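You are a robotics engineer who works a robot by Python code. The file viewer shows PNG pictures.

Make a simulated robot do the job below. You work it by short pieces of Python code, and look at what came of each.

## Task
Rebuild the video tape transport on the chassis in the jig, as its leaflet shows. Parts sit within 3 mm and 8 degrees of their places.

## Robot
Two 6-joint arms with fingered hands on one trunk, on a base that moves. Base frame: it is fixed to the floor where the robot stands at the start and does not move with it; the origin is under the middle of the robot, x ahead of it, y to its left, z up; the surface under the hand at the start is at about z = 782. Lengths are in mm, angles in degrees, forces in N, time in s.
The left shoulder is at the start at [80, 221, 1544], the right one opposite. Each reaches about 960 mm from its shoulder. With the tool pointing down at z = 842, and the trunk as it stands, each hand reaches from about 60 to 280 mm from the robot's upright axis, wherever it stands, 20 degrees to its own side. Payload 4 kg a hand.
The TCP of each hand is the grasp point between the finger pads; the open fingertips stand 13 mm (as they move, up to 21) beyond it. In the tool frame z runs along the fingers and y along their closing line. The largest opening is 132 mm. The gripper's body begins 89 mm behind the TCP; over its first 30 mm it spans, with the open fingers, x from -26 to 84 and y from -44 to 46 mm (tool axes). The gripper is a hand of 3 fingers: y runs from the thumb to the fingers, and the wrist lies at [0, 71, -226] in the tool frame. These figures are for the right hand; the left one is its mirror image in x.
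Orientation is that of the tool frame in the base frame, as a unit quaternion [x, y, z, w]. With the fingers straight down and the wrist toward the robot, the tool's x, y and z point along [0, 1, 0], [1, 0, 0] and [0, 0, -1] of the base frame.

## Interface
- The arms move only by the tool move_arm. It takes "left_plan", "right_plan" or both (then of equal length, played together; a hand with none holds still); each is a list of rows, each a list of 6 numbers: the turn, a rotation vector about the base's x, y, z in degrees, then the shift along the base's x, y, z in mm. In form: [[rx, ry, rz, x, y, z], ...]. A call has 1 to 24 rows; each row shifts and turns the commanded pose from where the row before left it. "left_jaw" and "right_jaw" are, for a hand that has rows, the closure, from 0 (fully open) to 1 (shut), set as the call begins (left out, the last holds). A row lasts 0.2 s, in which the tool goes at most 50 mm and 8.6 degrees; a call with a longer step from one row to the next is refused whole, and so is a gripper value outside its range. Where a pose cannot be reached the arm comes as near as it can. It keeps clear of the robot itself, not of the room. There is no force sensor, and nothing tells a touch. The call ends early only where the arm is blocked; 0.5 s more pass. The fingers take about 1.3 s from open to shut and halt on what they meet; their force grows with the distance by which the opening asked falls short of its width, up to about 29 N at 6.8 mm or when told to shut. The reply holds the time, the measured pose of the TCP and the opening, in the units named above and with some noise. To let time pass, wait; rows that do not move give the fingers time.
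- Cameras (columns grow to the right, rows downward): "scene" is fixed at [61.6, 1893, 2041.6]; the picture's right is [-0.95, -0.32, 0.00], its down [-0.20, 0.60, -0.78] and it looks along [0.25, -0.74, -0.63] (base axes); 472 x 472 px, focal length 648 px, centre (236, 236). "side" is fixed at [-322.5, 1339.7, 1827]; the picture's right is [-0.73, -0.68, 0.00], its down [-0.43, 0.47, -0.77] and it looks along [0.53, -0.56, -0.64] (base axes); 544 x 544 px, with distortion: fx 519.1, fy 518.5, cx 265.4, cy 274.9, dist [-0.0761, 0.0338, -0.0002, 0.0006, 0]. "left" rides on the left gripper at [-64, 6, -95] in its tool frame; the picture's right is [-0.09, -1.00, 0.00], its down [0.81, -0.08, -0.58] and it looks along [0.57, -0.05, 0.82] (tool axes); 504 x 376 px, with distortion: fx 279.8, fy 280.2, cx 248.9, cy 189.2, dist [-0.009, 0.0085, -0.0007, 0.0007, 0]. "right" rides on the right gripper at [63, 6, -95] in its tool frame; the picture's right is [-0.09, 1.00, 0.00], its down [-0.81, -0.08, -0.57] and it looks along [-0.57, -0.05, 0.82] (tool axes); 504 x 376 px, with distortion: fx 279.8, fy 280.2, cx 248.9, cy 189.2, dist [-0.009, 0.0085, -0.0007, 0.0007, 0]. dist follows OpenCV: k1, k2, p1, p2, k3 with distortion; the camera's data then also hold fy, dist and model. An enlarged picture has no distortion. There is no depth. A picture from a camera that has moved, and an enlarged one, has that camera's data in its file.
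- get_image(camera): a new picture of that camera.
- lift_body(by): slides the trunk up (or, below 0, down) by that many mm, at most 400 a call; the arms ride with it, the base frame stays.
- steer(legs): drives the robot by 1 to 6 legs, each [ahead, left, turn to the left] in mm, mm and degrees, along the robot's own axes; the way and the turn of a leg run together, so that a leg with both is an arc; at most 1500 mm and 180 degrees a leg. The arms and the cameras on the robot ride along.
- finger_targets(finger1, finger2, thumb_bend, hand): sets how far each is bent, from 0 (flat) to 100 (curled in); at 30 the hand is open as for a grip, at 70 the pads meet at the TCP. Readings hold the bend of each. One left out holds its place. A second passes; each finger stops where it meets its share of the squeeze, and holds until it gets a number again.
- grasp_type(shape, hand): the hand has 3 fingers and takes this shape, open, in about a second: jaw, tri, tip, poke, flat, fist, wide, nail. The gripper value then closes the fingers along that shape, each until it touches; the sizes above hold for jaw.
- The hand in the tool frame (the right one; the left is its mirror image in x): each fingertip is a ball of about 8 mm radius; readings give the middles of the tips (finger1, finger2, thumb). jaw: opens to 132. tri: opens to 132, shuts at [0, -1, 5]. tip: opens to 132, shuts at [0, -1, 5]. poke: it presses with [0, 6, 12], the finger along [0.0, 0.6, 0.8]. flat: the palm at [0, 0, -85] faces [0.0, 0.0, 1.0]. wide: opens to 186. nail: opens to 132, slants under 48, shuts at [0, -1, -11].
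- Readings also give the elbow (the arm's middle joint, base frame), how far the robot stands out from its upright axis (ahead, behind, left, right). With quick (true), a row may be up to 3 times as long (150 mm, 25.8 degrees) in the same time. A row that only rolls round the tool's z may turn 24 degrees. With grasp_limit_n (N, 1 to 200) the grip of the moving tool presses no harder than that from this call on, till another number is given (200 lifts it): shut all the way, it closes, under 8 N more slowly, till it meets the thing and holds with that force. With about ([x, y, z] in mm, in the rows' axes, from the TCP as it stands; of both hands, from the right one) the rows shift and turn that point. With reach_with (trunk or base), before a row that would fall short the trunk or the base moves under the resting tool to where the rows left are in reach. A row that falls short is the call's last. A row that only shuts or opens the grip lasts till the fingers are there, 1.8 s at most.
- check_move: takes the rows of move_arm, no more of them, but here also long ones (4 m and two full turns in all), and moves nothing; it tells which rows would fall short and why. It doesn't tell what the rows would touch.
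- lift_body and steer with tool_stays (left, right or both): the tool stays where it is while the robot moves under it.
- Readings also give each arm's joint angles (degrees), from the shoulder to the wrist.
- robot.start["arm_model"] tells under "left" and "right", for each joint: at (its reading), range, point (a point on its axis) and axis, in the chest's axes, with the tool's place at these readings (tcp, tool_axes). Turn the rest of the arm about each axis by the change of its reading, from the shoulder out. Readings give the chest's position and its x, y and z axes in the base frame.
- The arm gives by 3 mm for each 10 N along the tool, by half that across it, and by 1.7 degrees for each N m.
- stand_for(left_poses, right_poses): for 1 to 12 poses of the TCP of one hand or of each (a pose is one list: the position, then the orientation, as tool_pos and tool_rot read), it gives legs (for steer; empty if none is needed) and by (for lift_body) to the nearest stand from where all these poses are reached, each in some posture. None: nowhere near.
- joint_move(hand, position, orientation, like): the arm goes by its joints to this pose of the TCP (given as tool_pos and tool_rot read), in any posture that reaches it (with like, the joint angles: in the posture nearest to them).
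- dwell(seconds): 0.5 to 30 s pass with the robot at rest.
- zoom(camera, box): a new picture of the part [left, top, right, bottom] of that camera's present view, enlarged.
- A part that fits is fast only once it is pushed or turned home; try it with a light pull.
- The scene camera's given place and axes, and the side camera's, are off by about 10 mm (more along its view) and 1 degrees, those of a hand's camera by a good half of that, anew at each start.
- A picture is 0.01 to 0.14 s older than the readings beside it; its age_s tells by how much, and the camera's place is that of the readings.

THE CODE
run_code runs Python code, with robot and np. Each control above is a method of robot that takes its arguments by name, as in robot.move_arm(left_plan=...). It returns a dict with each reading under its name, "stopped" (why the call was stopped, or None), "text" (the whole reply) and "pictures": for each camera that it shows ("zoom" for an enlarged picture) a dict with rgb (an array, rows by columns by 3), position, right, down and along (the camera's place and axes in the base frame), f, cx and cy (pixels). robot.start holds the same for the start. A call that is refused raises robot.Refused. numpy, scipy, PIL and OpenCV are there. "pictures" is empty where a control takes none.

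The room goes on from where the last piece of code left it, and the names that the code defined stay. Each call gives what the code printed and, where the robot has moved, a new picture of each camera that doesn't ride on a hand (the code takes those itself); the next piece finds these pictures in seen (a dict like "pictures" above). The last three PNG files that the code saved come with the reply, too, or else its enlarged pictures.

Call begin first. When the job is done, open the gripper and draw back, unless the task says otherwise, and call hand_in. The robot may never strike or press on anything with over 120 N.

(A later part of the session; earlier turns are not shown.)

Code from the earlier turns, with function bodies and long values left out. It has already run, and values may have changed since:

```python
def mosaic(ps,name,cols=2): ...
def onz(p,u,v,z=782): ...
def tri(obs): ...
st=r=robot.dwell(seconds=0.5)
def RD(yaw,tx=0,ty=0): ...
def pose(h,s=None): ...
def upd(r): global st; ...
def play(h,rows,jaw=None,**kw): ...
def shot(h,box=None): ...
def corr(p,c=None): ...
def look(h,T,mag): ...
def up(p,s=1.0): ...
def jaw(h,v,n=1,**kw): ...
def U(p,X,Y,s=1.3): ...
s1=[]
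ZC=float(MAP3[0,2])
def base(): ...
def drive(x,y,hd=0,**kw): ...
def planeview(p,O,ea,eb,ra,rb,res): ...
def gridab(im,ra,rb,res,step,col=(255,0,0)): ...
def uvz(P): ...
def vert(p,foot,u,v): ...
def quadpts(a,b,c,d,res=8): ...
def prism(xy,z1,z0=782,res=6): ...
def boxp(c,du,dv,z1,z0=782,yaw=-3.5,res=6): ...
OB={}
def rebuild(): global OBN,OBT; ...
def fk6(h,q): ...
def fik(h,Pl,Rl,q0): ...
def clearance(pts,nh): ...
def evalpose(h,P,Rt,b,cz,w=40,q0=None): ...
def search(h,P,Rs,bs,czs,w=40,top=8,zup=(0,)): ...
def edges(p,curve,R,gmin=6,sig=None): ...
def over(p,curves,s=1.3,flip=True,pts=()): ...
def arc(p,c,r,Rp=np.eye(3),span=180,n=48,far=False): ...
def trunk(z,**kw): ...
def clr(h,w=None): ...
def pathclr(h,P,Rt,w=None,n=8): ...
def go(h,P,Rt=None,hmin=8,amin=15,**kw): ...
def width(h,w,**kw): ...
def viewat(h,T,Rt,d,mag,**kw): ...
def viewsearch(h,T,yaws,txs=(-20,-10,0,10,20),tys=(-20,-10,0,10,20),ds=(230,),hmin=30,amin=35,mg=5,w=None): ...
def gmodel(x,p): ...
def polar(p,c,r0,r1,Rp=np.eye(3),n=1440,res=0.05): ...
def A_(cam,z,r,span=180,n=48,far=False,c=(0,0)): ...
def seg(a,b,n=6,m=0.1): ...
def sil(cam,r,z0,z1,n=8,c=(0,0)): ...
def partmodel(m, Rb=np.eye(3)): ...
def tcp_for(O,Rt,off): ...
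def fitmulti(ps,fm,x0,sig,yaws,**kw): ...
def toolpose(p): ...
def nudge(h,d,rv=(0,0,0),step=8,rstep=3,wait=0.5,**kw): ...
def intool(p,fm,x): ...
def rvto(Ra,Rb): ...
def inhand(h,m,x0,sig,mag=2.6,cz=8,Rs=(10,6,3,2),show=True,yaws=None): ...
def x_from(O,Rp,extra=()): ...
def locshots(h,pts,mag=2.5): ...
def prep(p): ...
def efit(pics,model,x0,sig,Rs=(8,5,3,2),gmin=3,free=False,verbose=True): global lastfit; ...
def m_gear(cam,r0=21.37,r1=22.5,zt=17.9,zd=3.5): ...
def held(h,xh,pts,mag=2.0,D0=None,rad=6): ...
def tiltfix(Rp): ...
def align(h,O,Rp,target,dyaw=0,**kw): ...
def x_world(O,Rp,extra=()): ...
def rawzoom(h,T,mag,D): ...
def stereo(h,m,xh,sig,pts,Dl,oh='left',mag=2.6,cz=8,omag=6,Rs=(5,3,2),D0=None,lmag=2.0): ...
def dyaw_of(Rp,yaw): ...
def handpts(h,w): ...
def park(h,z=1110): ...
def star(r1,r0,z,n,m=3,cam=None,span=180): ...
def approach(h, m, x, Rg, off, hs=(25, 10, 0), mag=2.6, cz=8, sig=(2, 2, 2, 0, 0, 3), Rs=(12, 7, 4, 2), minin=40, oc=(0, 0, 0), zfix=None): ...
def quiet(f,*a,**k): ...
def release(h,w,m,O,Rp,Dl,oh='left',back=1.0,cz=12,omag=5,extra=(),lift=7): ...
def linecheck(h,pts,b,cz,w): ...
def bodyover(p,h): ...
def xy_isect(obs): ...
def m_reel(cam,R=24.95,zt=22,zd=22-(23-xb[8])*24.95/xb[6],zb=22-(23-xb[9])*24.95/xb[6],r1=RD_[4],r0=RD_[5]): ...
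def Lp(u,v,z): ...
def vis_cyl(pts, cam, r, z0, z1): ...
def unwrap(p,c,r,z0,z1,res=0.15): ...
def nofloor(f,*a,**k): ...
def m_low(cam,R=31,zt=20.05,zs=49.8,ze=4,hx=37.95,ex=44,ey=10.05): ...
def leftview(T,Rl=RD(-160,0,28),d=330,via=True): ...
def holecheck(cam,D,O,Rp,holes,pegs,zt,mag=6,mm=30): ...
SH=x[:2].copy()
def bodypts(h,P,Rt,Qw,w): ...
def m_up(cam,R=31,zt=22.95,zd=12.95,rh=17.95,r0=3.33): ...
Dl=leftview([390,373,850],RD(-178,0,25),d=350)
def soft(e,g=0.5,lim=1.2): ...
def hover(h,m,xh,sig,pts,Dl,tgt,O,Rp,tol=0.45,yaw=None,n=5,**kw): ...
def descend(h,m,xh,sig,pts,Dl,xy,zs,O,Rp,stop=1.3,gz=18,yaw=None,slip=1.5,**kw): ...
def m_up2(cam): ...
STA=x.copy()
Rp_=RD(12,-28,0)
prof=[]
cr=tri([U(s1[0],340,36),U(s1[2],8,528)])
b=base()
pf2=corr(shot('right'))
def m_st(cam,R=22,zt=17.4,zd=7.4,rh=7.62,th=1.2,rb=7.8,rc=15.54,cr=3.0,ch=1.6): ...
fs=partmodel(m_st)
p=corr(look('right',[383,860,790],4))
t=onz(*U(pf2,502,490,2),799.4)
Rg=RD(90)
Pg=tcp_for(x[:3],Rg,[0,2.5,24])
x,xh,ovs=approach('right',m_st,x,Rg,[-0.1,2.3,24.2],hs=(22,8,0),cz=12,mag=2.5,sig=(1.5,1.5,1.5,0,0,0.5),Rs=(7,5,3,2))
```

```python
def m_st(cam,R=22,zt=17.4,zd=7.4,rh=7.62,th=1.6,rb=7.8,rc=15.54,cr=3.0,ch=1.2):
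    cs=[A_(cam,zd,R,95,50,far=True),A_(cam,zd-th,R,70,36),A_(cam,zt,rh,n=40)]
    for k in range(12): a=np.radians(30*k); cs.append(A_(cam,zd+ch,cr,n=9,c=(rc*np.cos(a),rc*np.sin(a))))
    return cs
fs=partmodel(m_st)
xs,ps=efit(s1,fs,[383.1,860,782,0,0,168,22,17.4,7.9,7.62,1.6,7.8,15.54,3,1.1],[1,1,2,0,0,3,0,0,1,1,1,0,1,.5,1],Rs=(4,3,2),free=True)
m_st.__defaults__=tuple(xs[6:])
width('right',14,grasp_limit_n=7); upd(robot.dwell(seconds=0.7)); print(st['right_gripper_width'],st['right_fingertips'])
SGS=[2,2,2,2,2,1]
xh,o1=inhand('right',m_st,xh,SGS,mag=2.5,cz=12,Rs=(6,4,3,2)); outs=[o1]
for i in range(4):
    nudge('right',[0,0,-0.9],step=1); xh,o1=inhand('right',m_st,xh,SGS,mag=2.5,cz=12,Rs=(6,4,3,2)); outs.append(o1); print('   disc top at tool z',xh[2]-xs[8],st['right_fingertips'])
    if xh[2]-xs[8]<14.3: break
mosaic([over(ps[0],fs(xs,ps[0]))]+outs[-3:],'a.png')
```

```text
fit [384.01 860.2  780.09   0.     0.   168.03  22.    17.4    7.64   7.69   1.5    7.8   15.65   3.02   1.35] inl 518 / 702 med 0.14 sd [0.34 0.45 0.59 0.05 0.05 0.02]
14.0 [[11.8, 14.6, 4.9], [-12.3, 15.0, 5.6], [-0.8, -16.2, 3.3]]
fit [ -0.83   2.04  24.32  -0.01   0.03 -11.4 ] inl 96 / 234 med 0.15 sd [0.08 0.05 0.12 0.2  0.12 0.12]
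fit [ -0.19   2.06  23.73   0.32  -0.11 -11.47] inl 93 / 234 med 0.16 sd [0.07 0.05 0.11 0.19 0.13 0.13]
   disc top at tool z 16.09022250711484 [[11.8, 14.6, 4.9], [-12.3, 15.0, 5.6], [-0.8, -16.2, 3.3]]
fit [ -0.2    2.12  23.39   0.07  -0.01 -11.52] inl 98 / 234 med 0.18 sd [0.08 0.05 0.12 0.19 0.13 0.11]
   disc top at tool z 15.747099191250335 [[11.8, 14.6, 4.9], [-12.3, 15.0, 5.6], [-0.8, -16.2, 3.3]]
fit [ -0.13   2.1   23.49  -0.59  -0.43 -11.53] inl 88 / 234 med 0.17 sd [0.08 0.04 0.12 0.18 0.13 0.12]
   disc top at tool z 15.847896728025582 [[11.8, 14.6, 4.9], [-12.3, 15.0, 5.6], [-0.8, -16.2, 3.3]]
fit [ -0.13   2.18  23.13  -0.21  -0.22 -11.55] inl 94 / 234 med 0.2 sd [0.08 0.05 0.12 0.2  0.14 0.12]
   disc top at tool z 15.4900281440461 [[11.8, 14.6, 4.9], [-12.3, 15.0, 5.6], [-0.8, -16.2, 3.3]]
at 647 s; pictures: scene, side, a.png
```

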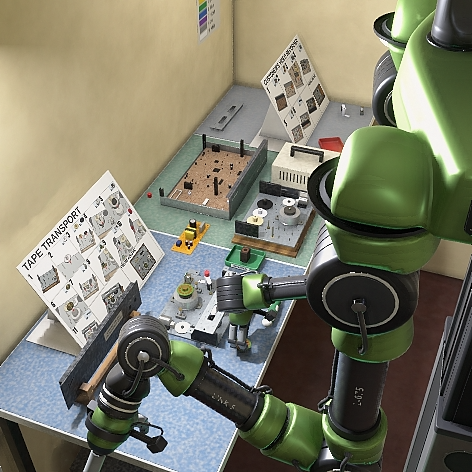

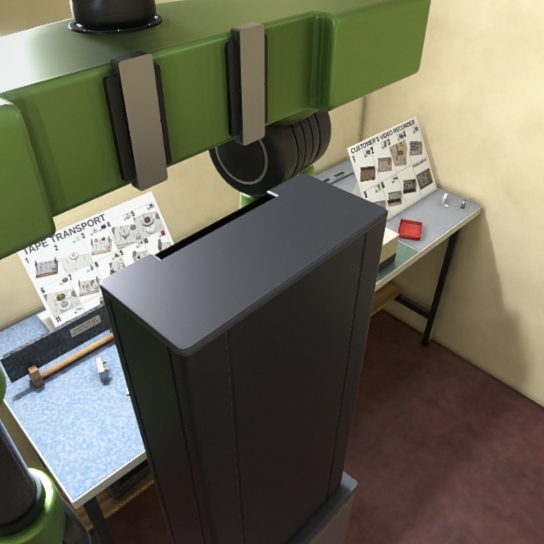

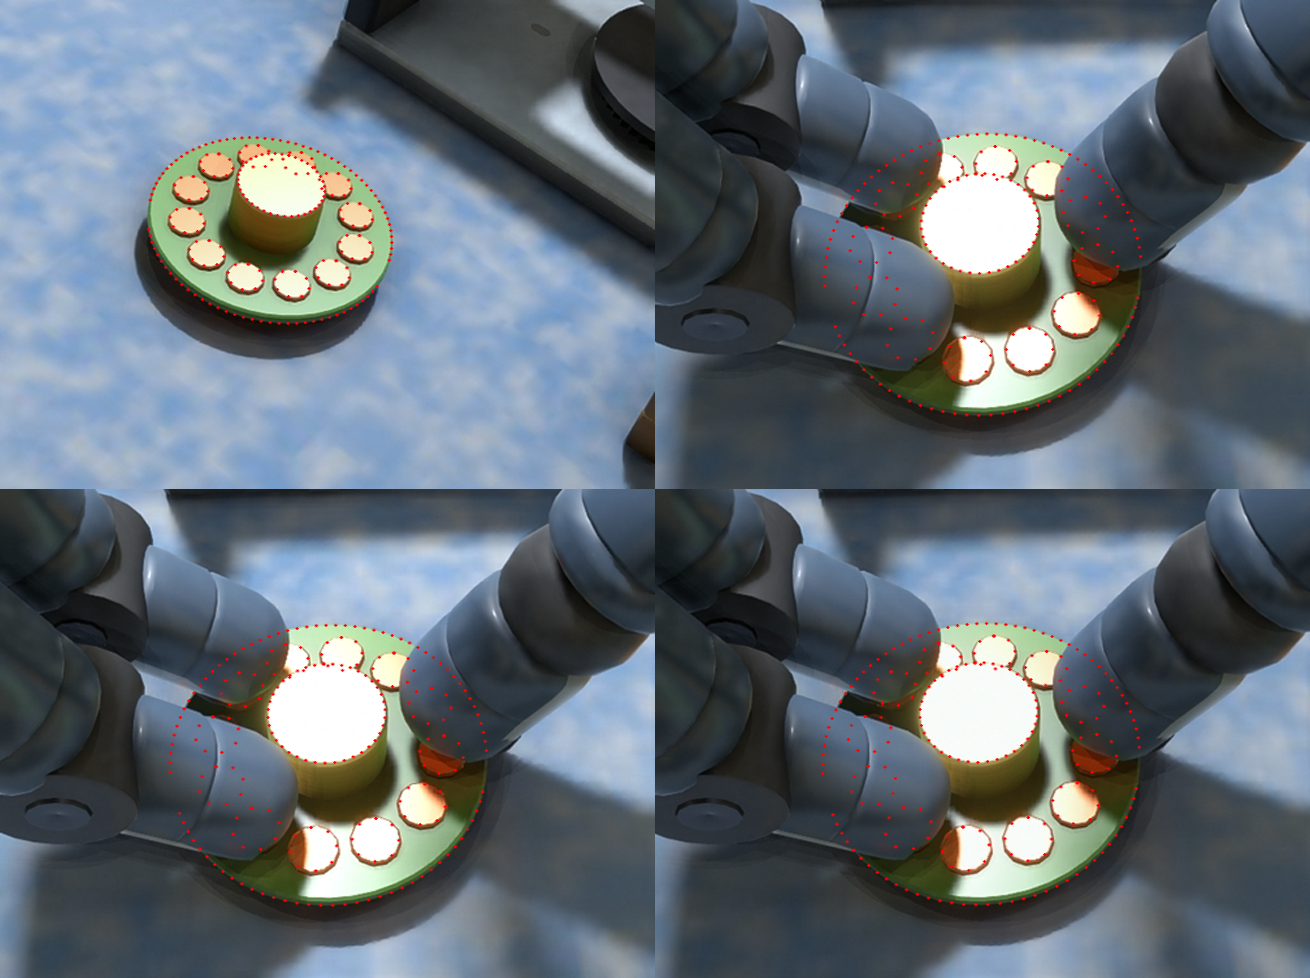

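```python
import inspect
names=['RD','pose','base','drive','trunk','park','go','goto','nudge','width','jaw','clr','pathclr','evalpose','search','viewsearch','viewat','lookpose','shot','look','zc','zz','corr','rawzoom','up','over','mosaic','U','onz','tri','rect','grid','crop','side','bodyover','A_','seg','sil','star','circ','partmodel','efit','fitmulti','approach','inhand','locshots','locate','held','leftview','stereo','hover','descend','holecheck','release','tcp_for','tiltfix','dyaw_of','x_world','boxp','prism','nofloor','quiet','rebuild']
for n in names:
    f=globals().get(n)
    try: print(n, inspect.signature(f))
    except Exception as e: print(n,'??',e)
print(pose('right'))
print(xh, SGS)
print(list(OB.keys()))
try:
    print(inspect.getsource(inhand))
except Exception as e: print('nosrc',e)
```

```text
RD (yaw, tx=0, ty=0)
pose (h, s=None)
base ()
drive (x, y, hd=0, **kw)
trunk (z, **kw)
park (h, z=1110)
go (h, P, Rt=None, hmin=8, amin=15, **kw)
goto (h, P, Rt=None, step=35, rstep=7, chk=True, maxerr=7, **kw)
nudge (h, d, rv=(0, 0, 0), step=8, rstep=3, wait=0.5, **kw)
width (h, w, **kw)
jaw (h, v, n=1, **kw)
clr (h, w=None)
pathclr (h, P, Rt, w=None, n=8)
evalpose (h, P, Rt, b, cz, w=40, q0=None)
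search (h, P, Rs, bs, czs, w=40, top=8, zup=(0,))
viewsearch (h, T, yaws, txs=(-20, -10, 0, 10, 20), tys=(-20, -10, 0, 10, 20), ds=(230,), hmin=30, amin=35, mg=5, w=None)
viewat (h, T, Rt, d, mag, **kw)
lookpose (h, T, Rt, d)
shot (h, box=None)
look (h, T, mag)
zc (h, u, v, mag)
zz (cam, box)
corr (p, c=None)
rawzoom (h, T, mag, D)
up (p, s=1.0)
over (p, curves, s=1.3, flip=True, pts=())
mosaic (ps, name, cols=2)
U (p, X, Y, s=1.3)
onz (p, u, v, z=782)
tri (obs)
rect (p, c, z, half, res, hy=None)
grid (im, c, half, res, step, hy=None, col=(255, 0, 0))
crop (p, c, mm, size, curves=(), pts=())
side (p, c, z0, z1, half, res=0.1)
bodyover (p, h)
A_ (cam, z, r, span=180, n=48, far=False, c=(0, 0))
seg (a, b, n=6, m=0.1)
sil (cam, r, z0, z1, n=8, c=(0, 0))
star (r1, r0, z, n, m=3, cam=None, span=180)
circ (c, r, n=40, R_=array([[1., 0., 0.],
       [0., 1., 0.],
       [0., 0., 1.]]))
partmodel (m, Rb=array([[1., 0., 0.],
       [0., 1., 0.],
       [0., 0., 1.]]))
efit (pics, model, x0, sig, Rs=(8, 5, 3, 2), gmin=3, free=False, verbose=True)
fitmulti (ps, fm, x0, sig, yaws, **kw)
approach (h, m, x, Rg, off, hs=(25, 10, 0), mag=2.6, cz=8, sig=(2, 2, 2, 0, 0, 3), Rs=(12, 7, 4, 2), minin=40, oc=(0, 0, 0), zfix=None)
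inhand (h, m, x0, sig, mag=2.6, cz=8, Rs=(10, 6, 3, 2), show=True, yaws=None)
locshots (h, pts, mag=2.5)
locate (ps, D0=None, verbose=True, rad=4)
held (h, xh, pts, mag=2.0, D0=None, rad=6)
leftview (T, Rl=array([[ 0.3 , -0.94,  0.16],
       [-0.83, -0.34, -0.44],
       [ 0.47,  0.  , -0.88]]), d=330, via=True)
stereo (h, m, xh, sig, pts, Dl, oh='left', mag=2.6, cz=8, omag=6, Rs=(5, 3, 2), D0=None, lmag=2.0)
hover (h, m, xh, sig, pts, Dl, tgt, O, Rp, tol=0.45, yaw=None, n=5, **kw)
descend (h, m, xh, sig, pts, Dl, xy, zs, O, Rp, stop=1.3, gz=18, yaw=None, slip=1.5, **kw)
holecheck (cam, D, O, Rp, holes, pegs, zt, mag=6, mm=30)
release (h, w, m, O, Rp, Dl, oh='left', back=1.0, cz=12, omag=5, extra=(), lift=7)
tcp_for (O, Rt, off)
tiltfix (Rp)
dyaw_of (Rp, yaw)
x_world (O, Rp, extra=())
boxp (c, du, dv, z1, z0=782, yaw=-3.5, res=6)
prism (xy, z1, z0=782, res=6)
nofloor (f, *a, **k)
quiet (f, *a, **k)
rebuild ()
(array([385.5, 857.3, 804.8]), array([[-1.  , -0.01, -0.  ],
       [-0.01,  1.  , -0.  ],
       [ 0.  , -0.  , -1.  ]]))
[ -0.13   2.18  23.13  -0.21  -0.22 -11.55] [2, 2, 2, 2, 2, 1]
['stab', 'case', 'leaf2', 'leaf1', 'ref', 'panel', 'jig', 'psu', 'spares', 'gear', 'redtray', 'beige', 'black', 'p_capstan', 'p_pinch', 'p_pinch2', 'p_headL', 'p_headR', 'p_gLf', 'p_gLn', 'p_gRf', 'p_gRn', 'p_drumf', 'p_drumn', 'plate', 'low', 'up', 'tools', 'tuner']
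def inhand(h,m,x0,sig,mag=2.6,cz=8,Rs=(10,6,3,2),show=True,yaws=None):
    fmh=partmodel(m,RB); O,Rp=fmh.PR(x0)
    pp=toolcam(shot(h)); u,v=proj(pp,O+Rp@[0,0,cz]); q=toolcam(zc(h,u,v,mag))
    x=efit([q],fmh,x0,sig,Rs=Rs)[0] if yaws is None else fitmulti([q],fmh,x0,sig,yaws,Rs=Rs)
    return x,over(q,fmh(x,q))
at 647 s; pictures: none, as the robot has not moved
```

```python
xh,ov=inhand('right',m_st,xh,SGS,mag=2.5,cz=12)
mosaic([ov,up(shot('right'),1.3)],'a.png')
print(st['right_fingertips'],st['right_gripper_width'])
```

```text
fit [ -0.24   2.19  23.27  -0.31  -0.07 -11.51] inl 99 / 234 med 0.16 sd [0.07 0.05 0.11 0.18 0.12 0.11]
[[11.8, 14.6, 4.9], [-12.3, 15.0, 5.6], [-0.8, -16.2, 3.3]] 15.2
at 647 s; pictures: a.png
```

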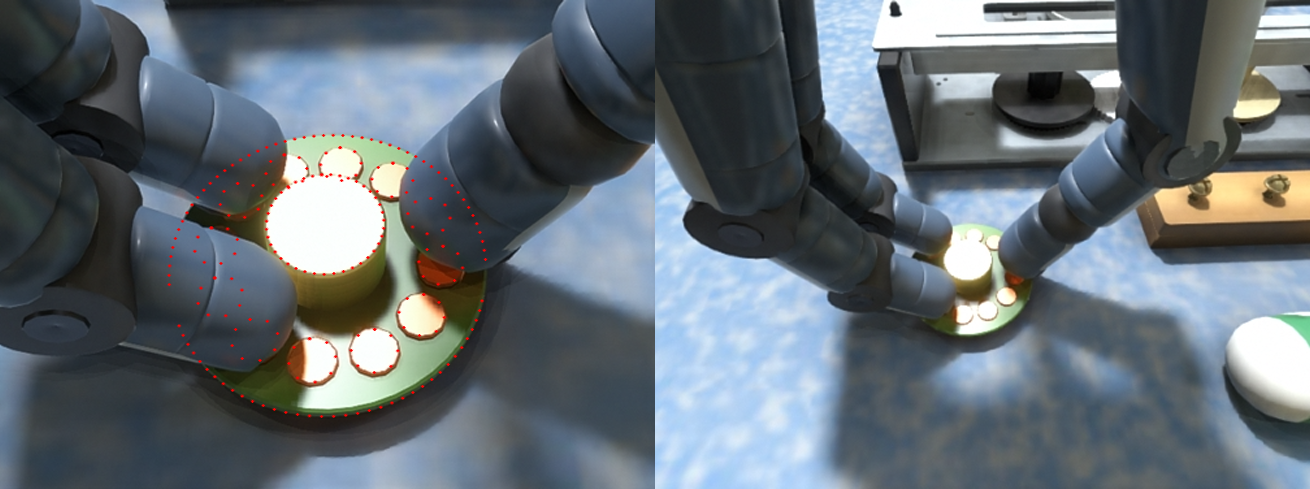

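```python
nudge('right',[0,0,1.0],step=2,wait=0.3)
print(pose('right')[0])
print(width('right',6,grasp_limit_n=7)); jaw('right',1-6/132.,n=4); upd(robot.dwell(seconds=0.5))
print(st['right_fingertips'],st['right_gripper_width'])
ovs=[]
xh,ov=inhand('right',m_st,xh,SGS,mag=2.5,cz=12); ovs.append(ov)
nudge('right',[0,0,6.0],step=1.5,wait=0.5)
print(pose('right')[0],st['right_fingertips'],st['right_gripper_width'])
xh,ov=inhand('right',m_st,xh,SGS,mag=2.5,cz=12); ovs.append(ov)
upd(robot.dwell(seconds=10))
xh,ov=inhand('right',m_st,xh,SGS,mag=2.5,cz=12); ovs.append(ov)
print(pose('right')[0],st['right_fingertips'],st['right_gripper_width'])
mosaic(ovs+[up(shot('right'),1.3)],'a.png')
```

```text
Traceback (most recent call last):
  File "code118", line 1, in <module>
    nudge('right',[0,0,1.0],step=2,wait=0.3)
    ~~~~~^^^^^^^^^^^^^^^^^^^^^^^^^^^^^^^^^^^
  File "code50", line 7, in nudge
    if wait: upd(robot.dwell(seconds=wait))
                 ~~~~~~~~~~~^^^^^^^^^^^^^^
Refused: 0.3 is not a number from 0.5 to 30
at 648 s; pictures: scene, side
```

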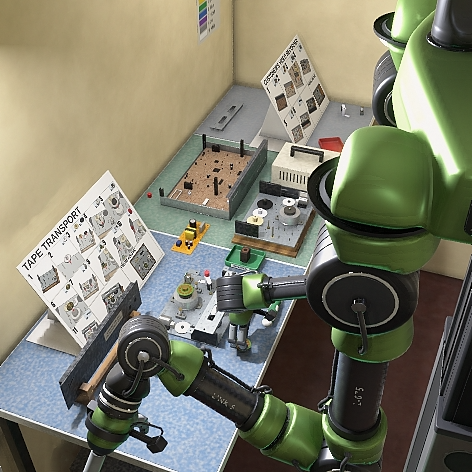

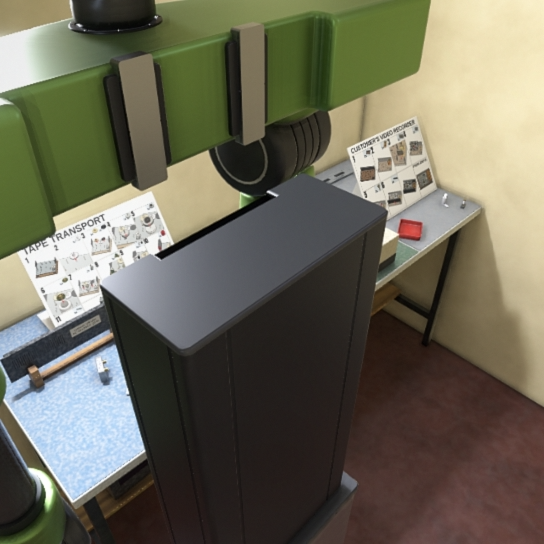

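```python
upd(robot.dwell(seconds=0.5))
print(pose('right')[0])
print(width('right',6,grasp_limit_n=7)); jaw('right',1-6/132.,n=4); upd(robot.dwell(seconds=0.5))
print(st['right_fingertips'],st['right_gripper_width'])
ovs=[]
xh,ov=inhand('right',m_st,xh,SGS,mag=2.5,cz=12); ovs.append(ov)
nudge('right',[0,0,6.0],step=1.5,wait=0.5)
print(pose('right')[0],st['right_fingertips'],st['right_gripper_width'])
xh,ov=inhand('right',m_st,xh,SGS,mag=2.5,cz=12); ovs.append(ov)
upd(robot.dwell(seconds=10))
xh,ov=inhand('right',m_st,xh,SGS,mag=2.5,cz=12); ovs.append(ov)
print(pose('right')[0],st['right_fingertips'],st['right_gripper_width'])
mosaic(ovs+[up(shot('right'),1.3)],'a.png')
```

```text
[385.6 857.7 805.3]
11.6
[[11.7, 12.3, 4.3], [-12.4, 11.0, 4.2], [0.2, -11.5, 3.1]] 11.6
fit [ -0.2    2.06  22.41  -0.04   0.08 -10.14] inl 64 / 234 med 0.15 sd [0.09 0.04 0.13 0.22 0.15 0.12]
[384.2 856.4 808.1] [[11.7, 12.3, 4.3], [-12.4, 11.0, 4.2], [0.2, -11.5, 3.1]] 11.6
fit [ -0.29   2.24  22.71  -0.43   0.04 -10.17] inl 73 / 234 med 0.14 sd [0.08 0.04 0.11 0.21 0.15 0.11]
fit [ -0.47   2.21  22.74   0.08   0.87 -10.78] inl 64 / 234 med 0.22 sd [0.08 0.04 0.13 0.23 0.15 0.13]
[384.2 856.4 808. ] [[12.0, 13.3, 4.5], [-11.9, 9.7, 3.3], [0.2, -11.5, 3.1]] 11.4
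at 662 s; pictures: scene, side, a.png
```

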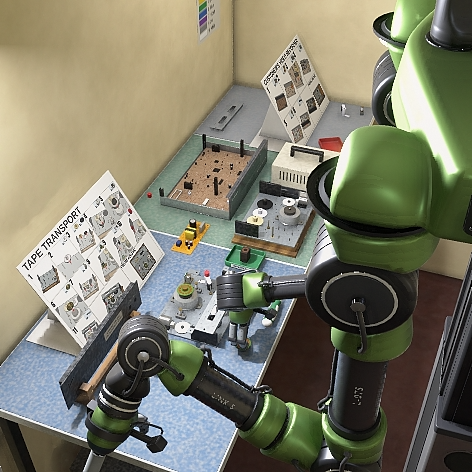

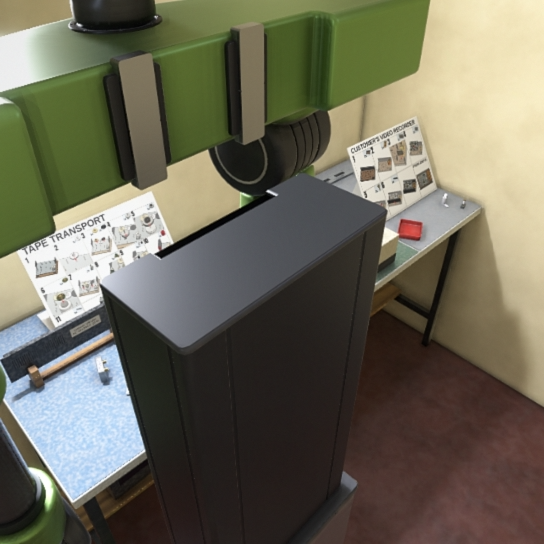

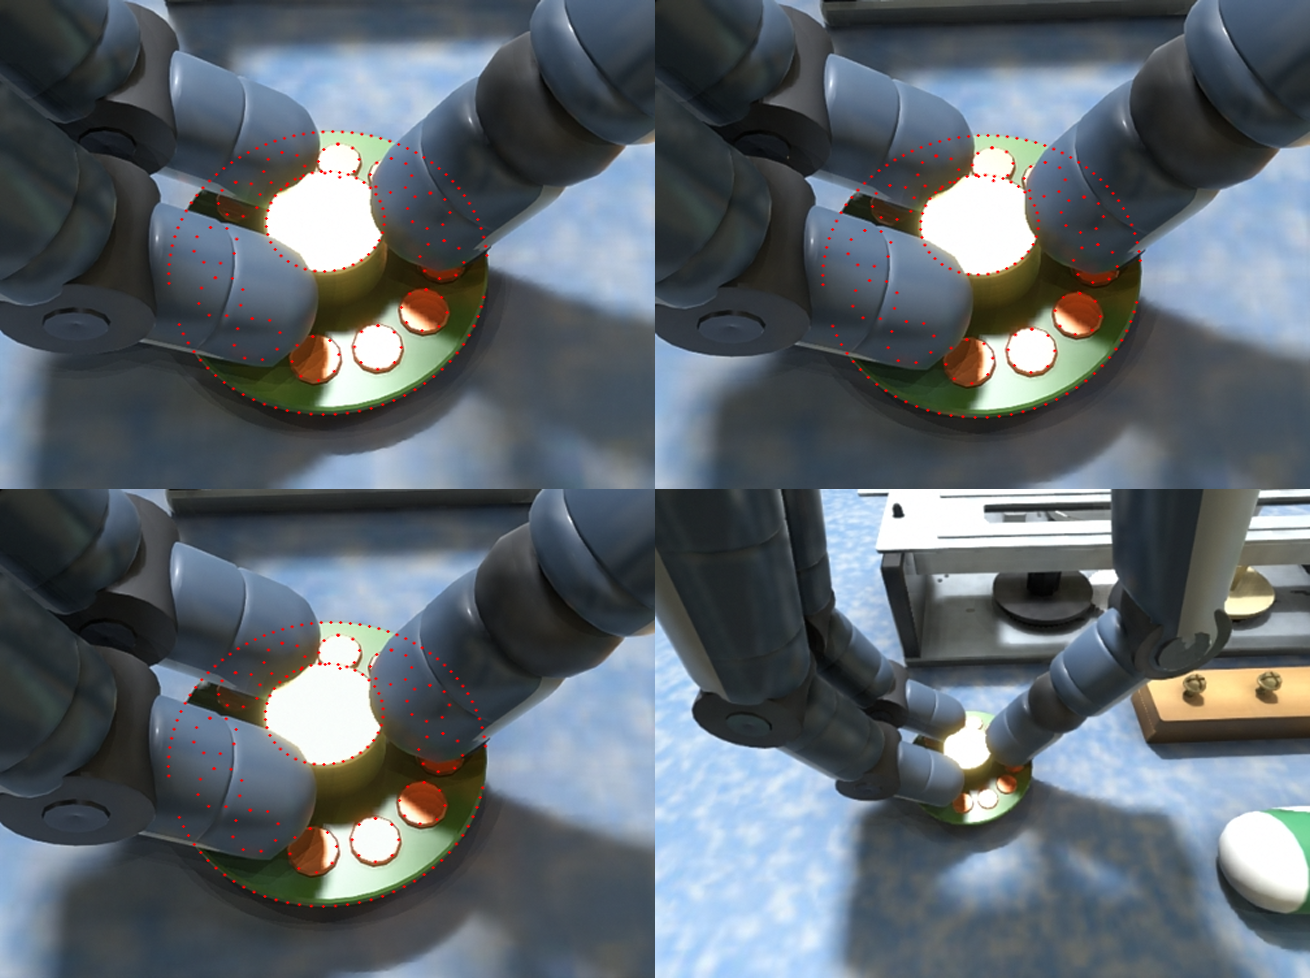

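```python
ovs=[]
for i in range(3):
    upd(robot.dwell(seconds=10))
    xh,ov=inhand('right',m_st,xh,SGS,mag=2.5,cz=12); ovs.append(ov)
    print(pose('right')[0],st['right_fingertips'],st['right_gripper_width'],[st[k] for k in st if 'right' in k and 'bend' in k])
mosaic(ovs+[up(shot('right'),1.3)],'a.png')
```

```text
fit [ -0.58   2.42  23.24  -1.46   0.95 -10.98] inl 72 / 234 med 0.13 sd [0.08 0.04 0.11 0.21 0.15 0.13]
[384.2 856.4 808. ] [[11.9, 11.8, 5.7], [-11.9, 9.7, 3.3], [0.2, -11.5, 3.1]] 9.0 [[68.0, 69.0, 67.0]]
fit [ -0.51   2.47  23.24  -1.32   0.81 -11.14] inl 70 / 234 med 0.16 sd [0.08 0.05 0.12 0.24 0.15 0.13]
[384.2 856.4 808. ] [[11.9, 11.8, 5.7], [-11.9, 9.7, 3.3], [0.2, -11.5, 3.1]] 9.0 [[68.0, 69.0, 67.0]]
fit [ -0.88   2.03  23.34   1.99   2.42 -12.04] inl 59 / 234 med 0.21 sd [0.09 0.06 0.14 0.29 0.15 0.15]
[384.2 856.4 808. ] [[12.5, 13.2, 5.6], [-11.5, 9.9, 4.8], [-0.2, -10.5, 2.9]] 8.9 [[67.0, 69.0, 67.0]]
at 692 s; pictures: scene, side, a.png
```

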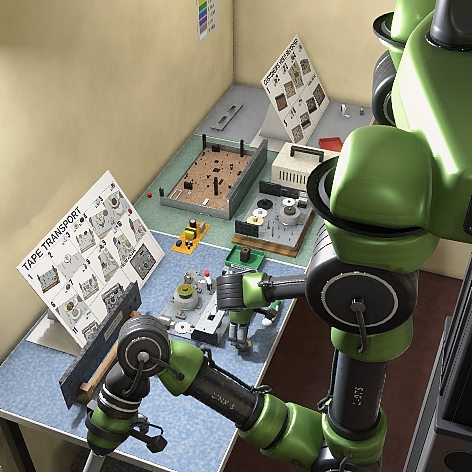

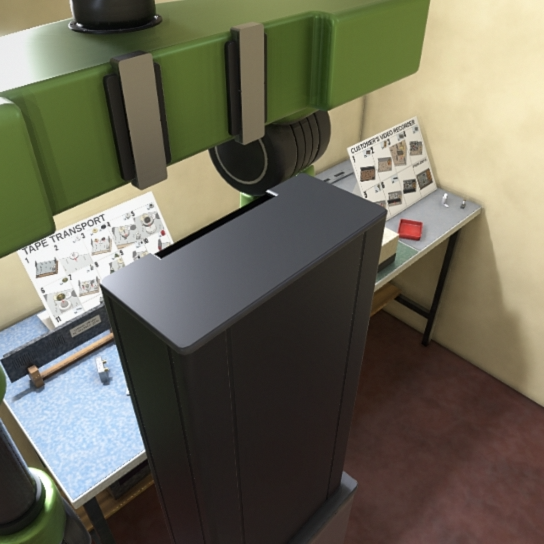

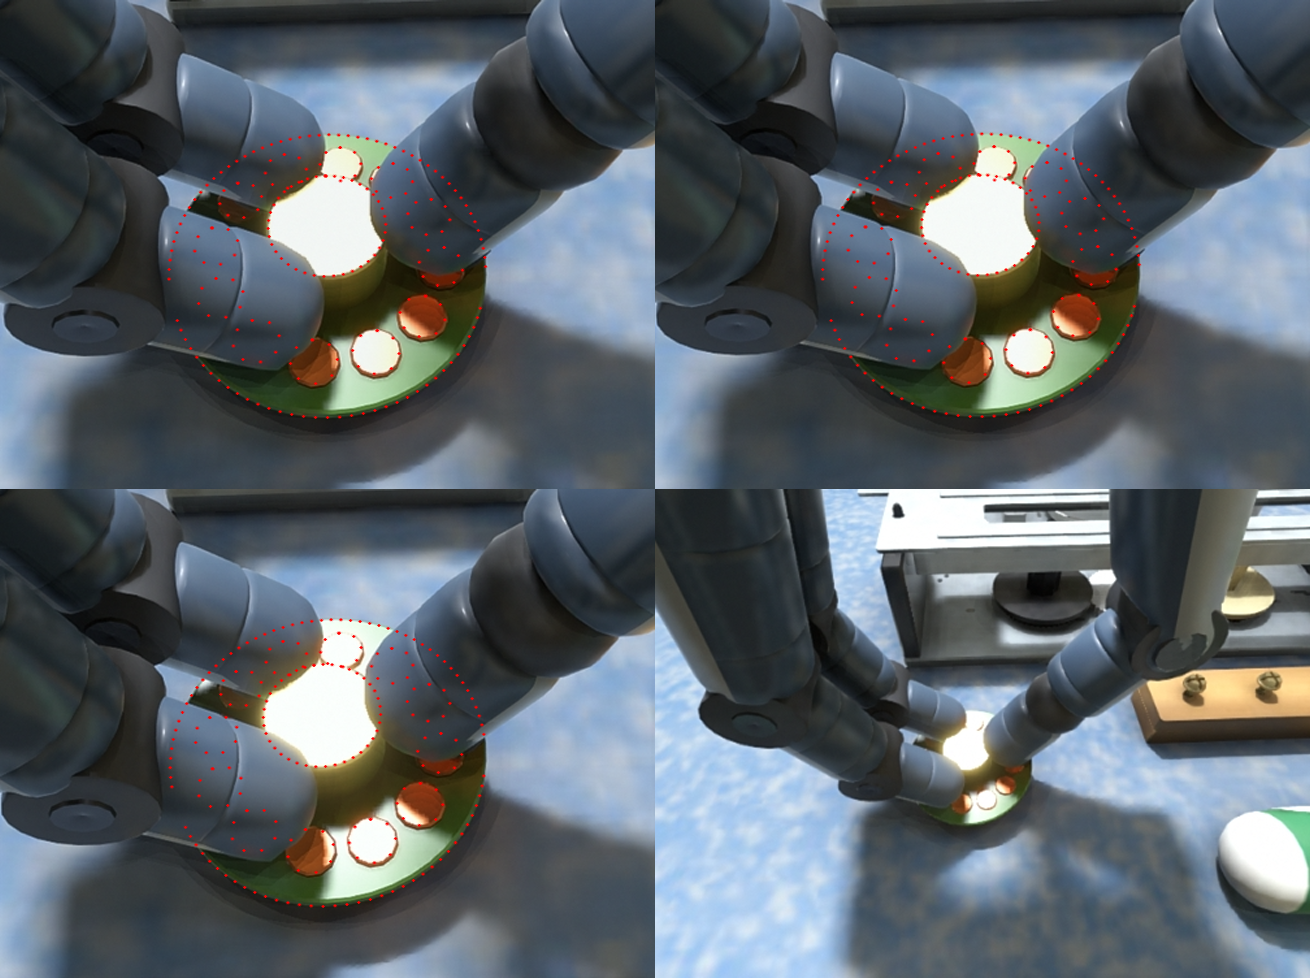

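```python
import time
nudge('right',[0,0,-3.0],step=1.5)
print(pose('right')[0]); 
print(width('right',16,grasp_limit_n=3)); upd(robot.dwell(seconds=0.7))
xh,ov=inhand('right',m_st,xh,SGS,mag=2.5,cz=12); ovs=[ov]
print(pose('right')[0],st['right_fingertips'],st['right_gripper_width'])
mosaic(ovs+[up(shot('right'),1.3)],'a.png')
```

```text
[384.5 856.1 805.9]
14.5
fit [ -0.65   3.    25.03   0.1   -0.   -11.35] inl 87 / 234 med 0.19 sd [0.08 0.05 0.13 0.2  0.14 0.11]
[385.1 856.5 804.9] [[12.0, 14.9, 5.5], [-11.7, 13.3, 4.9], [0.1, -15.1, 3.1]] 14.5
at 695 s; pictures: scene, side, a.png
```

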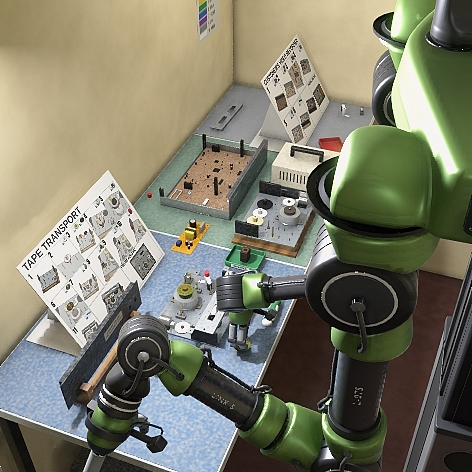

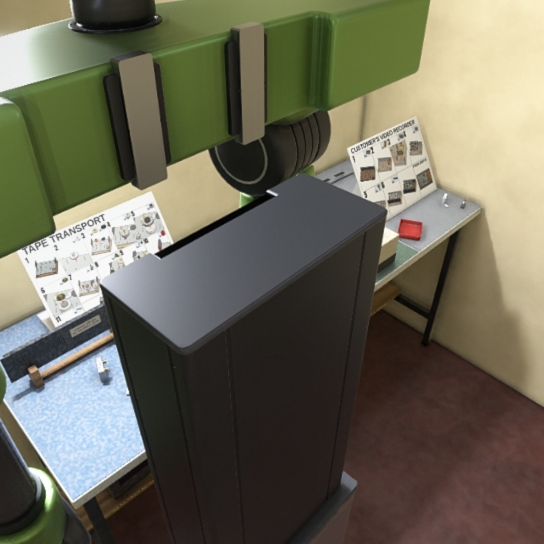

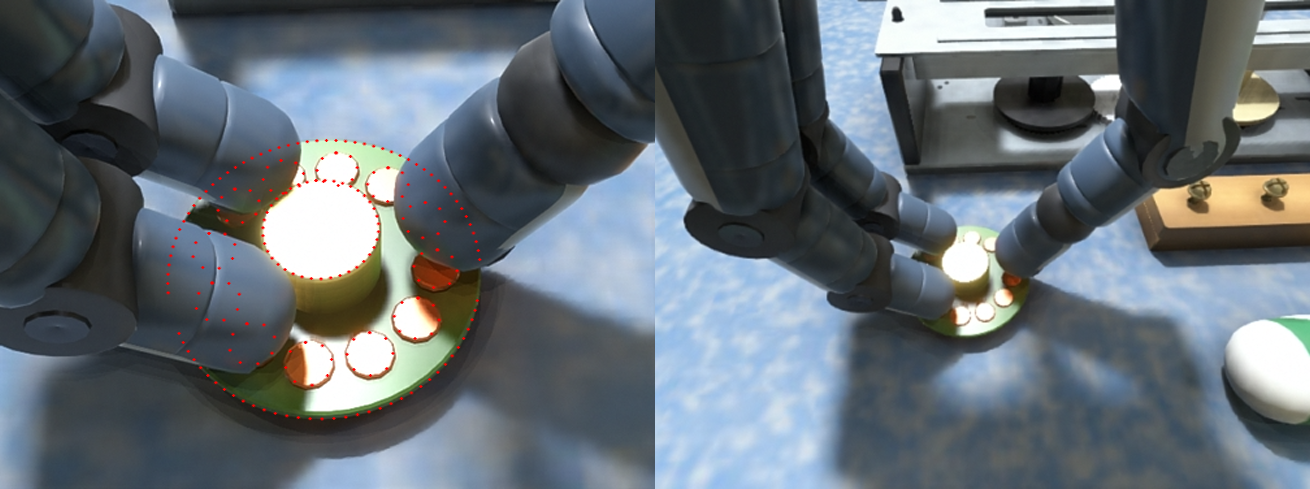

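```python
def ih(tag=''):
    global xh
    xh,ov=quiet(inhand,'right',m_st,xh,SGS,mag=2.5,cz=12)
    print(tag,xh,lastfit['inl'],pose('right')[0],st['right_fingertips'],st['right_gripper_width'])
    return ov
P,Rt=pose('right')
nudge('right',Rt@np.array([xh[0],xh[1]-2.2,0])*0.8+[0,0,-1.5],step=1); ih('down')
width('right',12,grasp_limit_n=2); upd(robot.dwell(seconds=0.7)); ih('12')
for i in range(3):
    nudge('right',[0,0,-0.8],step=1); ov=ih('down')
mosaic([ov,up(shot('right'),1.3)],'a.png')
```

```text
down [ -0.35   2.4   23.19   0.65   0.09 -11.69] 94 [385.6 857.  803.3] [[11.4, 15.7, 5.2], [-12.4, 13.7, 5.5], [0.1, -15.1, 3.1]] 15.5
12 [ -0.32   1.94  23.3    0.11   0.18 -11.14] 84 [385.7 857.2 803.4] [[12.1, 14.4, 5.0], [-12.4, 14.0, 3.9], [-0.3, -15.1, 2.2]] 14.5
down [ -0.3    1.9   23.25   0.29   0.06 -11.12] 91 [385.7 857.2 803.4] [[12.1, 14.4, 5.0], [-12.4, 14.0, 3.9], [-0.3, -15.1, 2.2]] 14.5
down [ -0.31   1.96  23.75  -0.1    0.17 -10.89] 94 [385.8 857.1 803.9] [[11.7, 14.4, 6.2], [-12.4, 14.0, 3.9], [0.1, -15.3, 4.2]] 11.6
down [ -0.33   1.88  23.42  -1.43   0.07 -10.83] 91 [385.9 857.  803.6] [[11.9, 14.2, 5.2], [-12.4, 14.0, 3.9], [0.1, -15.3, 4.2]] 12.7
at 700 s; pictures: scene, side, a.png
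```

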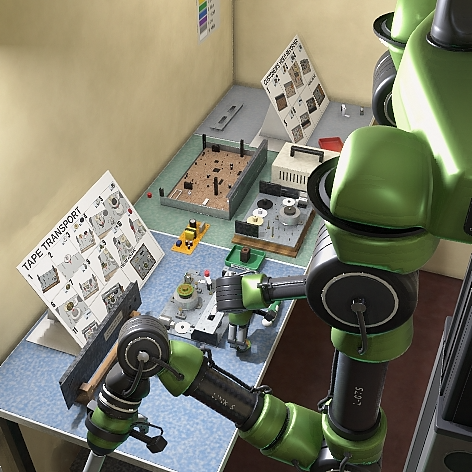

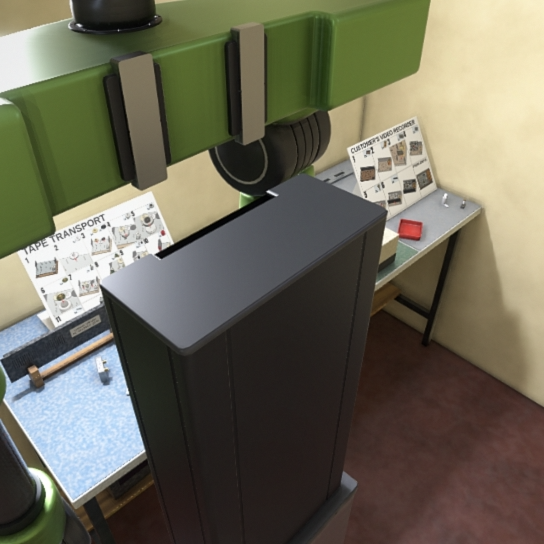

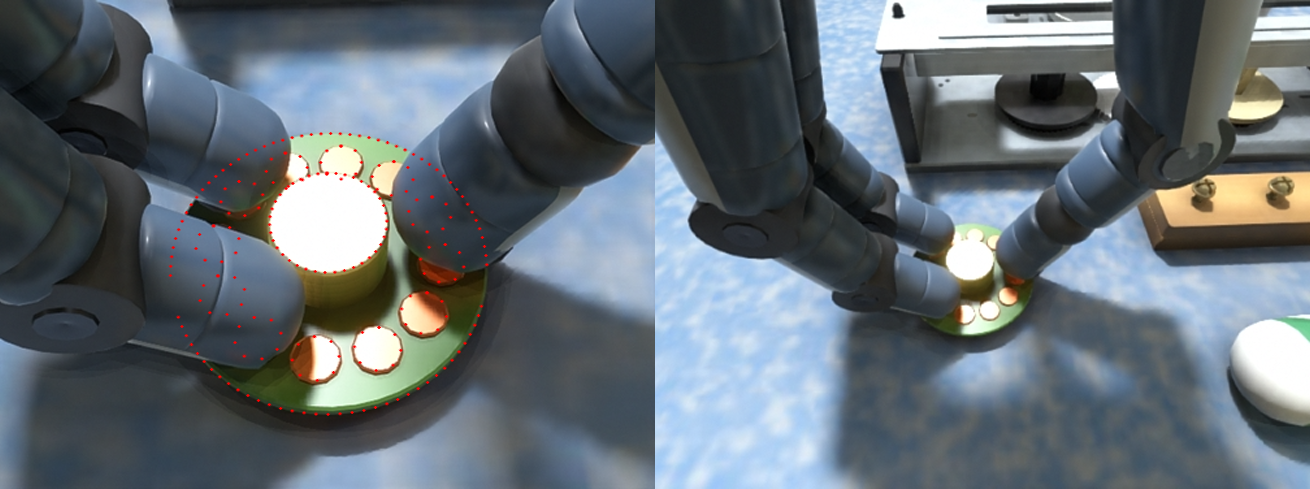

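```python
nudge('right',[0,0,1.2],step=2); ih('ease')
width('right',8,grasp_limit_n=5); jaw('right',1-8/132.,n=3); upd(robot.dwell(seconds=0.5)); ih('closed')
jaw('right',1-8/132.,n=3,grasp_limit_n=3); ih('3N')
nudge('right',[0,0,5.0],step=1.5); ovs=[ih('lift')]
for i in range(6):
    upd(robot.dwell(seconds=10)); ov=ih('t%d'%(10*i+10))
    if xh[2]>24.6: break
mosaic(ovs+[ov],'a.png')
```

```text
ease [ -0.15   1.7   23.75  -0.28  -0.5  -11.11] 88 [386.6 856.6 804.4] [[11.9, 14.2, 5.2], [-12.5, 13.7, 6.9], [0.1, -15.3, 4.2]] 11.6
closed [ -0.3    1.95  22.97   0.09   0.08 -10.92] 76 [385.7 857.6 802.9] [[12.0, 12.8, 5.1], [-11.8, 11.3, 4.6], [0.2, -10.9, 3.1]] 9.8
3N [ -0.32   2.04  22.93  -1.54   0.22 -11.13] 74 [385.7 857.6 803.1] [[12.0, 12.8, 5.1], [-12.4, 10.1, 4.3], [-0.2, -13.4, 4.8]] 9.4
lift [ -0.07   2.53  23.49  -2.48  -0.77 -10.76] 78 [385.9 856.  807.9] [[12.0, 12.8, 5.1], [-12.1, 11.3, 5.5], [-0.2, -13.4, 4.8]] 9.1
t10 [ -0.45   1.95  23.61  -0.37   0.68 -12.16] 67 [386.  856.  807.8] [[12.0, 12.8, 5.1], [-12.4, 10.2, 4.4], [-0.2, -13.4, 4.8]] 9.2
t20 [ -0.41   1.94  23.56  -0.34   0.63 -12.21] 63 [386.  856.1 807.8] [[12.0, 12.8, 5.1], [-12.4, 10.2, 4.4], [-0.2, -13.4, 4.8]] 9.2
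t30 [ -0.44   1.98  23.55  -0.54   0.77 -12.23] 69 [386.  856.1 807.8] [[12.0, 12.8, 5.1], [-12.4, 10.2, 4.4], [-0.2, -13.4, 4.8]] 9.2
t40 [ -0.46   1.96  23.62  -0.47   0.71 -12.27] 66 [386.  856.  807.8] [[12.0, 12.8, 5.1], [-12.4, 10.2, 4.4], [-0.2, -13.4, 4.8]] 9.2
t50 [ -0.5    1.99  23.62  -0.65   0.85 -12.27] 68 [386.  856.1 807.8] [[12.0, 12.8, 5.1], [-12.4, 10.2, 4.4], [-0.2, -13.4, 4.8]] 9.2
t60 [ -0.49   2.    23.59  -0.67   0.87 -12.25] 73 [386.  856.  807.8] [[12.0, 12.8, 5.1], [-12.4, 10.2, 4.4], [-0.2, -13.4, 4.8]] 9.2
at 767 s; pictures: scene, side, a.png
```

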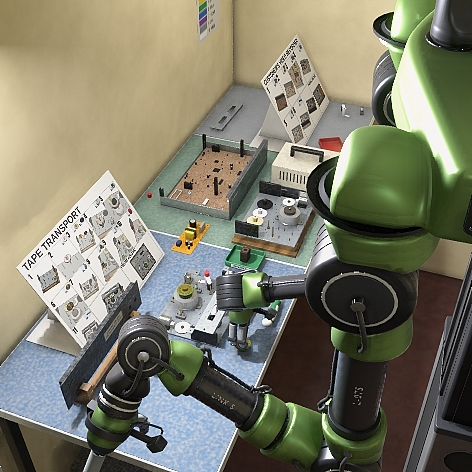

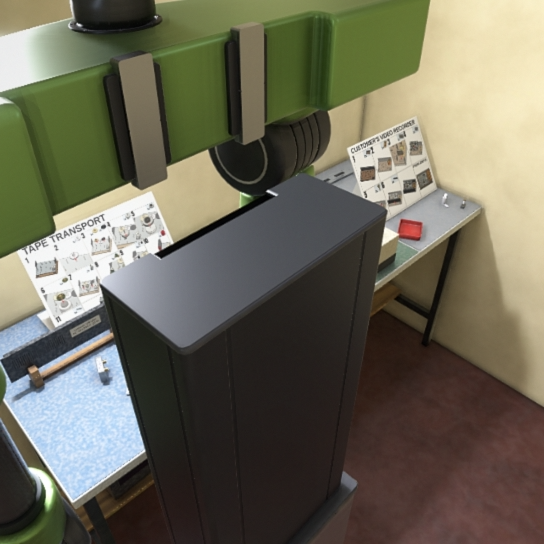

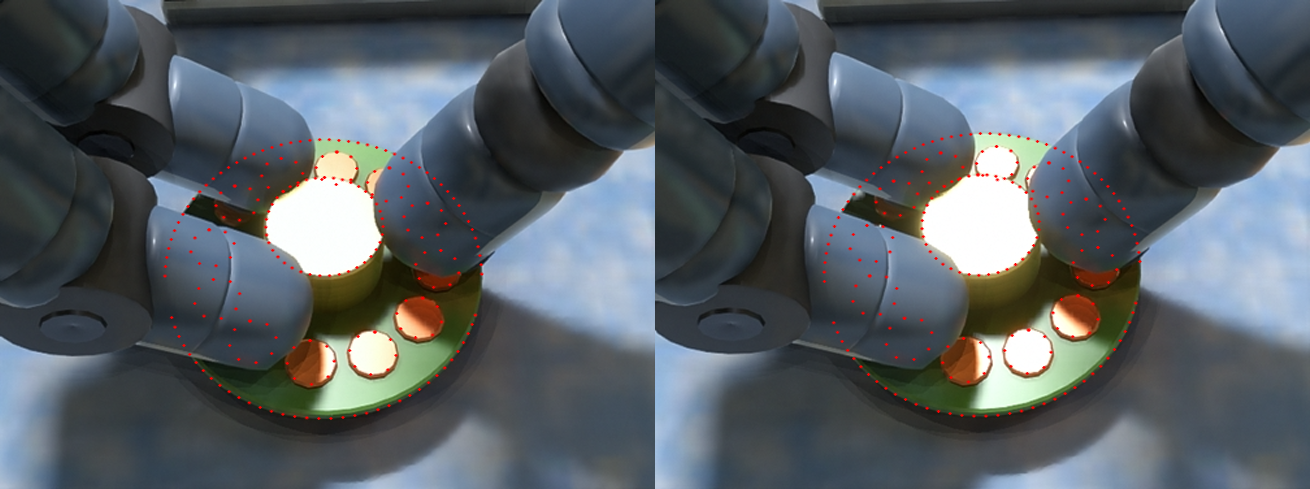

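```python
for k in range(3):
    play('right',[[0,0,0,0,0,3],[0,0,0,8,0,0],[0,0,0,-8,0,0],[0,0,0,0,8,0],[0,0,0,0,-8,0],[0,0,0,0,0,8],[0,0,0,0,0,-8],[0,0,0,0,0,-3]]); upd(robot.dwell(seconds=1))
    ov=ih('shake')
b=base()
for P,Rt in (([385,857,900],RD(90)),([385,857,1000],RD(90))):
    print(pathclr('right',P,Rt))
print(SH,ZC)
```

```text
shake [ -0.48   2.    23.61  -0.68   0.85 -12.34] 72 [386.5 856.7 806.9] [[12.0, 12.8, 5.1], [-12.4, 10.2, 4.4], [-0.2, -13.4, 4.8]] 9.2
shake [ -0.5    2.02  23.62  -0.73   0.92 -12.27] 74 [385.7 857.  808.5] [[12.0, 12.8, 5.1], [-12.4, 10.2, 4.4], [-0.2, -13.4, 4.8]] 9.2
shake [ -0.54   2.02  23.67  -0.72   1.01 -12.37] 71 [385.6 857.2 808. ] [[12.0, 12.8, 5.1], [-12.4, 10.2, 4.4], [-0.2, -13.4, 4.8]] 9.2
((35, 'ref'), (171, 'ref'), 21.7)
((35, 'ref'), (183, 'ref'), 9.0)
[385.43 372.92] 816.6123198570054
at 776 s; pictures: scene, side, 1731_zoom.png, 1735_zoom.png, 1739_zoom.png
```

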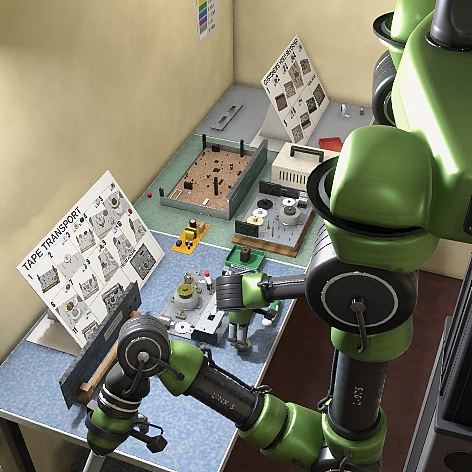

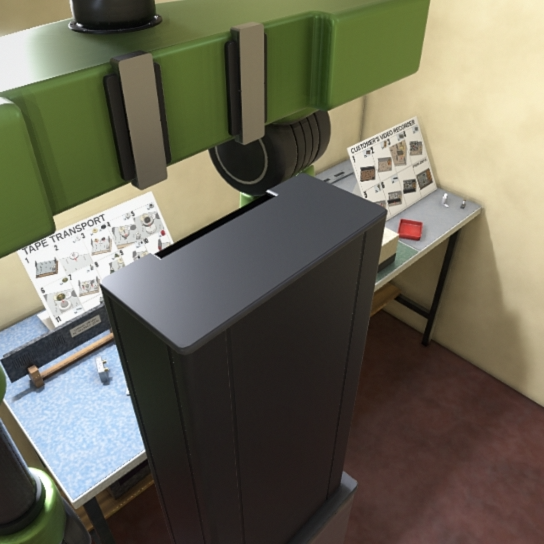

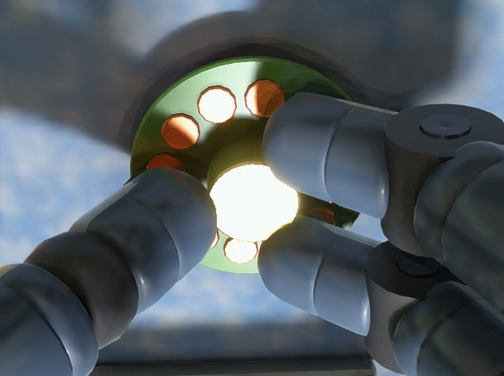

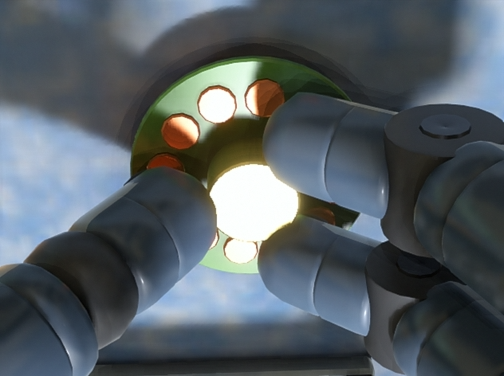

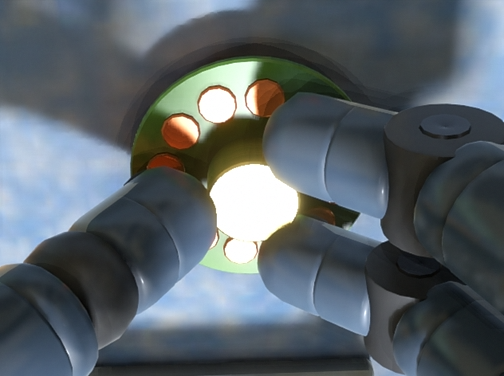

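```python
print(go('right',[385,857,880],RD(90),step=12)); ih('880')
print(go('right',[392,850,985],RD(90),step=20)); ih('985')
print(pose('left')[0],clr('left'),clr('right'))
drive(-20,660); ih('driven')
trunk(1560); ov=ih('trunk')
print(clr('left'),clr('right'))
mosaic([ov,up(shot('right'),1.3)],'a.png')
```

```text
((35, 'ref'), (169, 'ref'), 24.3)
880 [ -0.74   2.03  23.86  -0.89   1.26 -12.46] 75 [386.2 857.1 879.8] [[12.0, 12.8, 5.1], [-12.4, 10.2, 4.4], [-0.2, -13.4, 4.8]] 9.2
((59, 'ref'), (241, 'ref'), 11.8)
985 [ -0.88   2.04  24.08  -0.94   1.36 -12.61] 53 [392.2 851.1 985.7] [[12.0, 12.8, 5.1], [-12.4, 10.2, 4.4], [-0.2, -13.4, 4.8]] 9.2
[ 428.2 1413.4 1110.3] ((263, 'panel'), (438, 'panel')) ((141, 'ref'), (329, 'panel'))
base [-13.8 663.5   0.3] [-11.6, 667.6, 1548.3]
driven [ -0.68   2.19  23.73  -1.56   1.07 -12.36] 78 [371.3 408.1 984.8] [[12.0, 12.8, 5.1], [-12.4, 10.2, 4.4], [-0.2, -13.4, 4.8]] 9.2
chest [-9.8, 664.3, 1560.3]
trunk [ -0.67   2.2   23.74  -1.53   1.05 -12.37] 87 [370.9 405.2 996.9] [[12.0, 12.8, 5.1], [-12.4, 10.2, 4.4], [-0.2, -13.4, 4.8]] 9.2
((267, 'panel'), (402, 'tools')) ((118, 'low'), (319, 'low'))
at 783 s; pictures: scene, side, a.png
```

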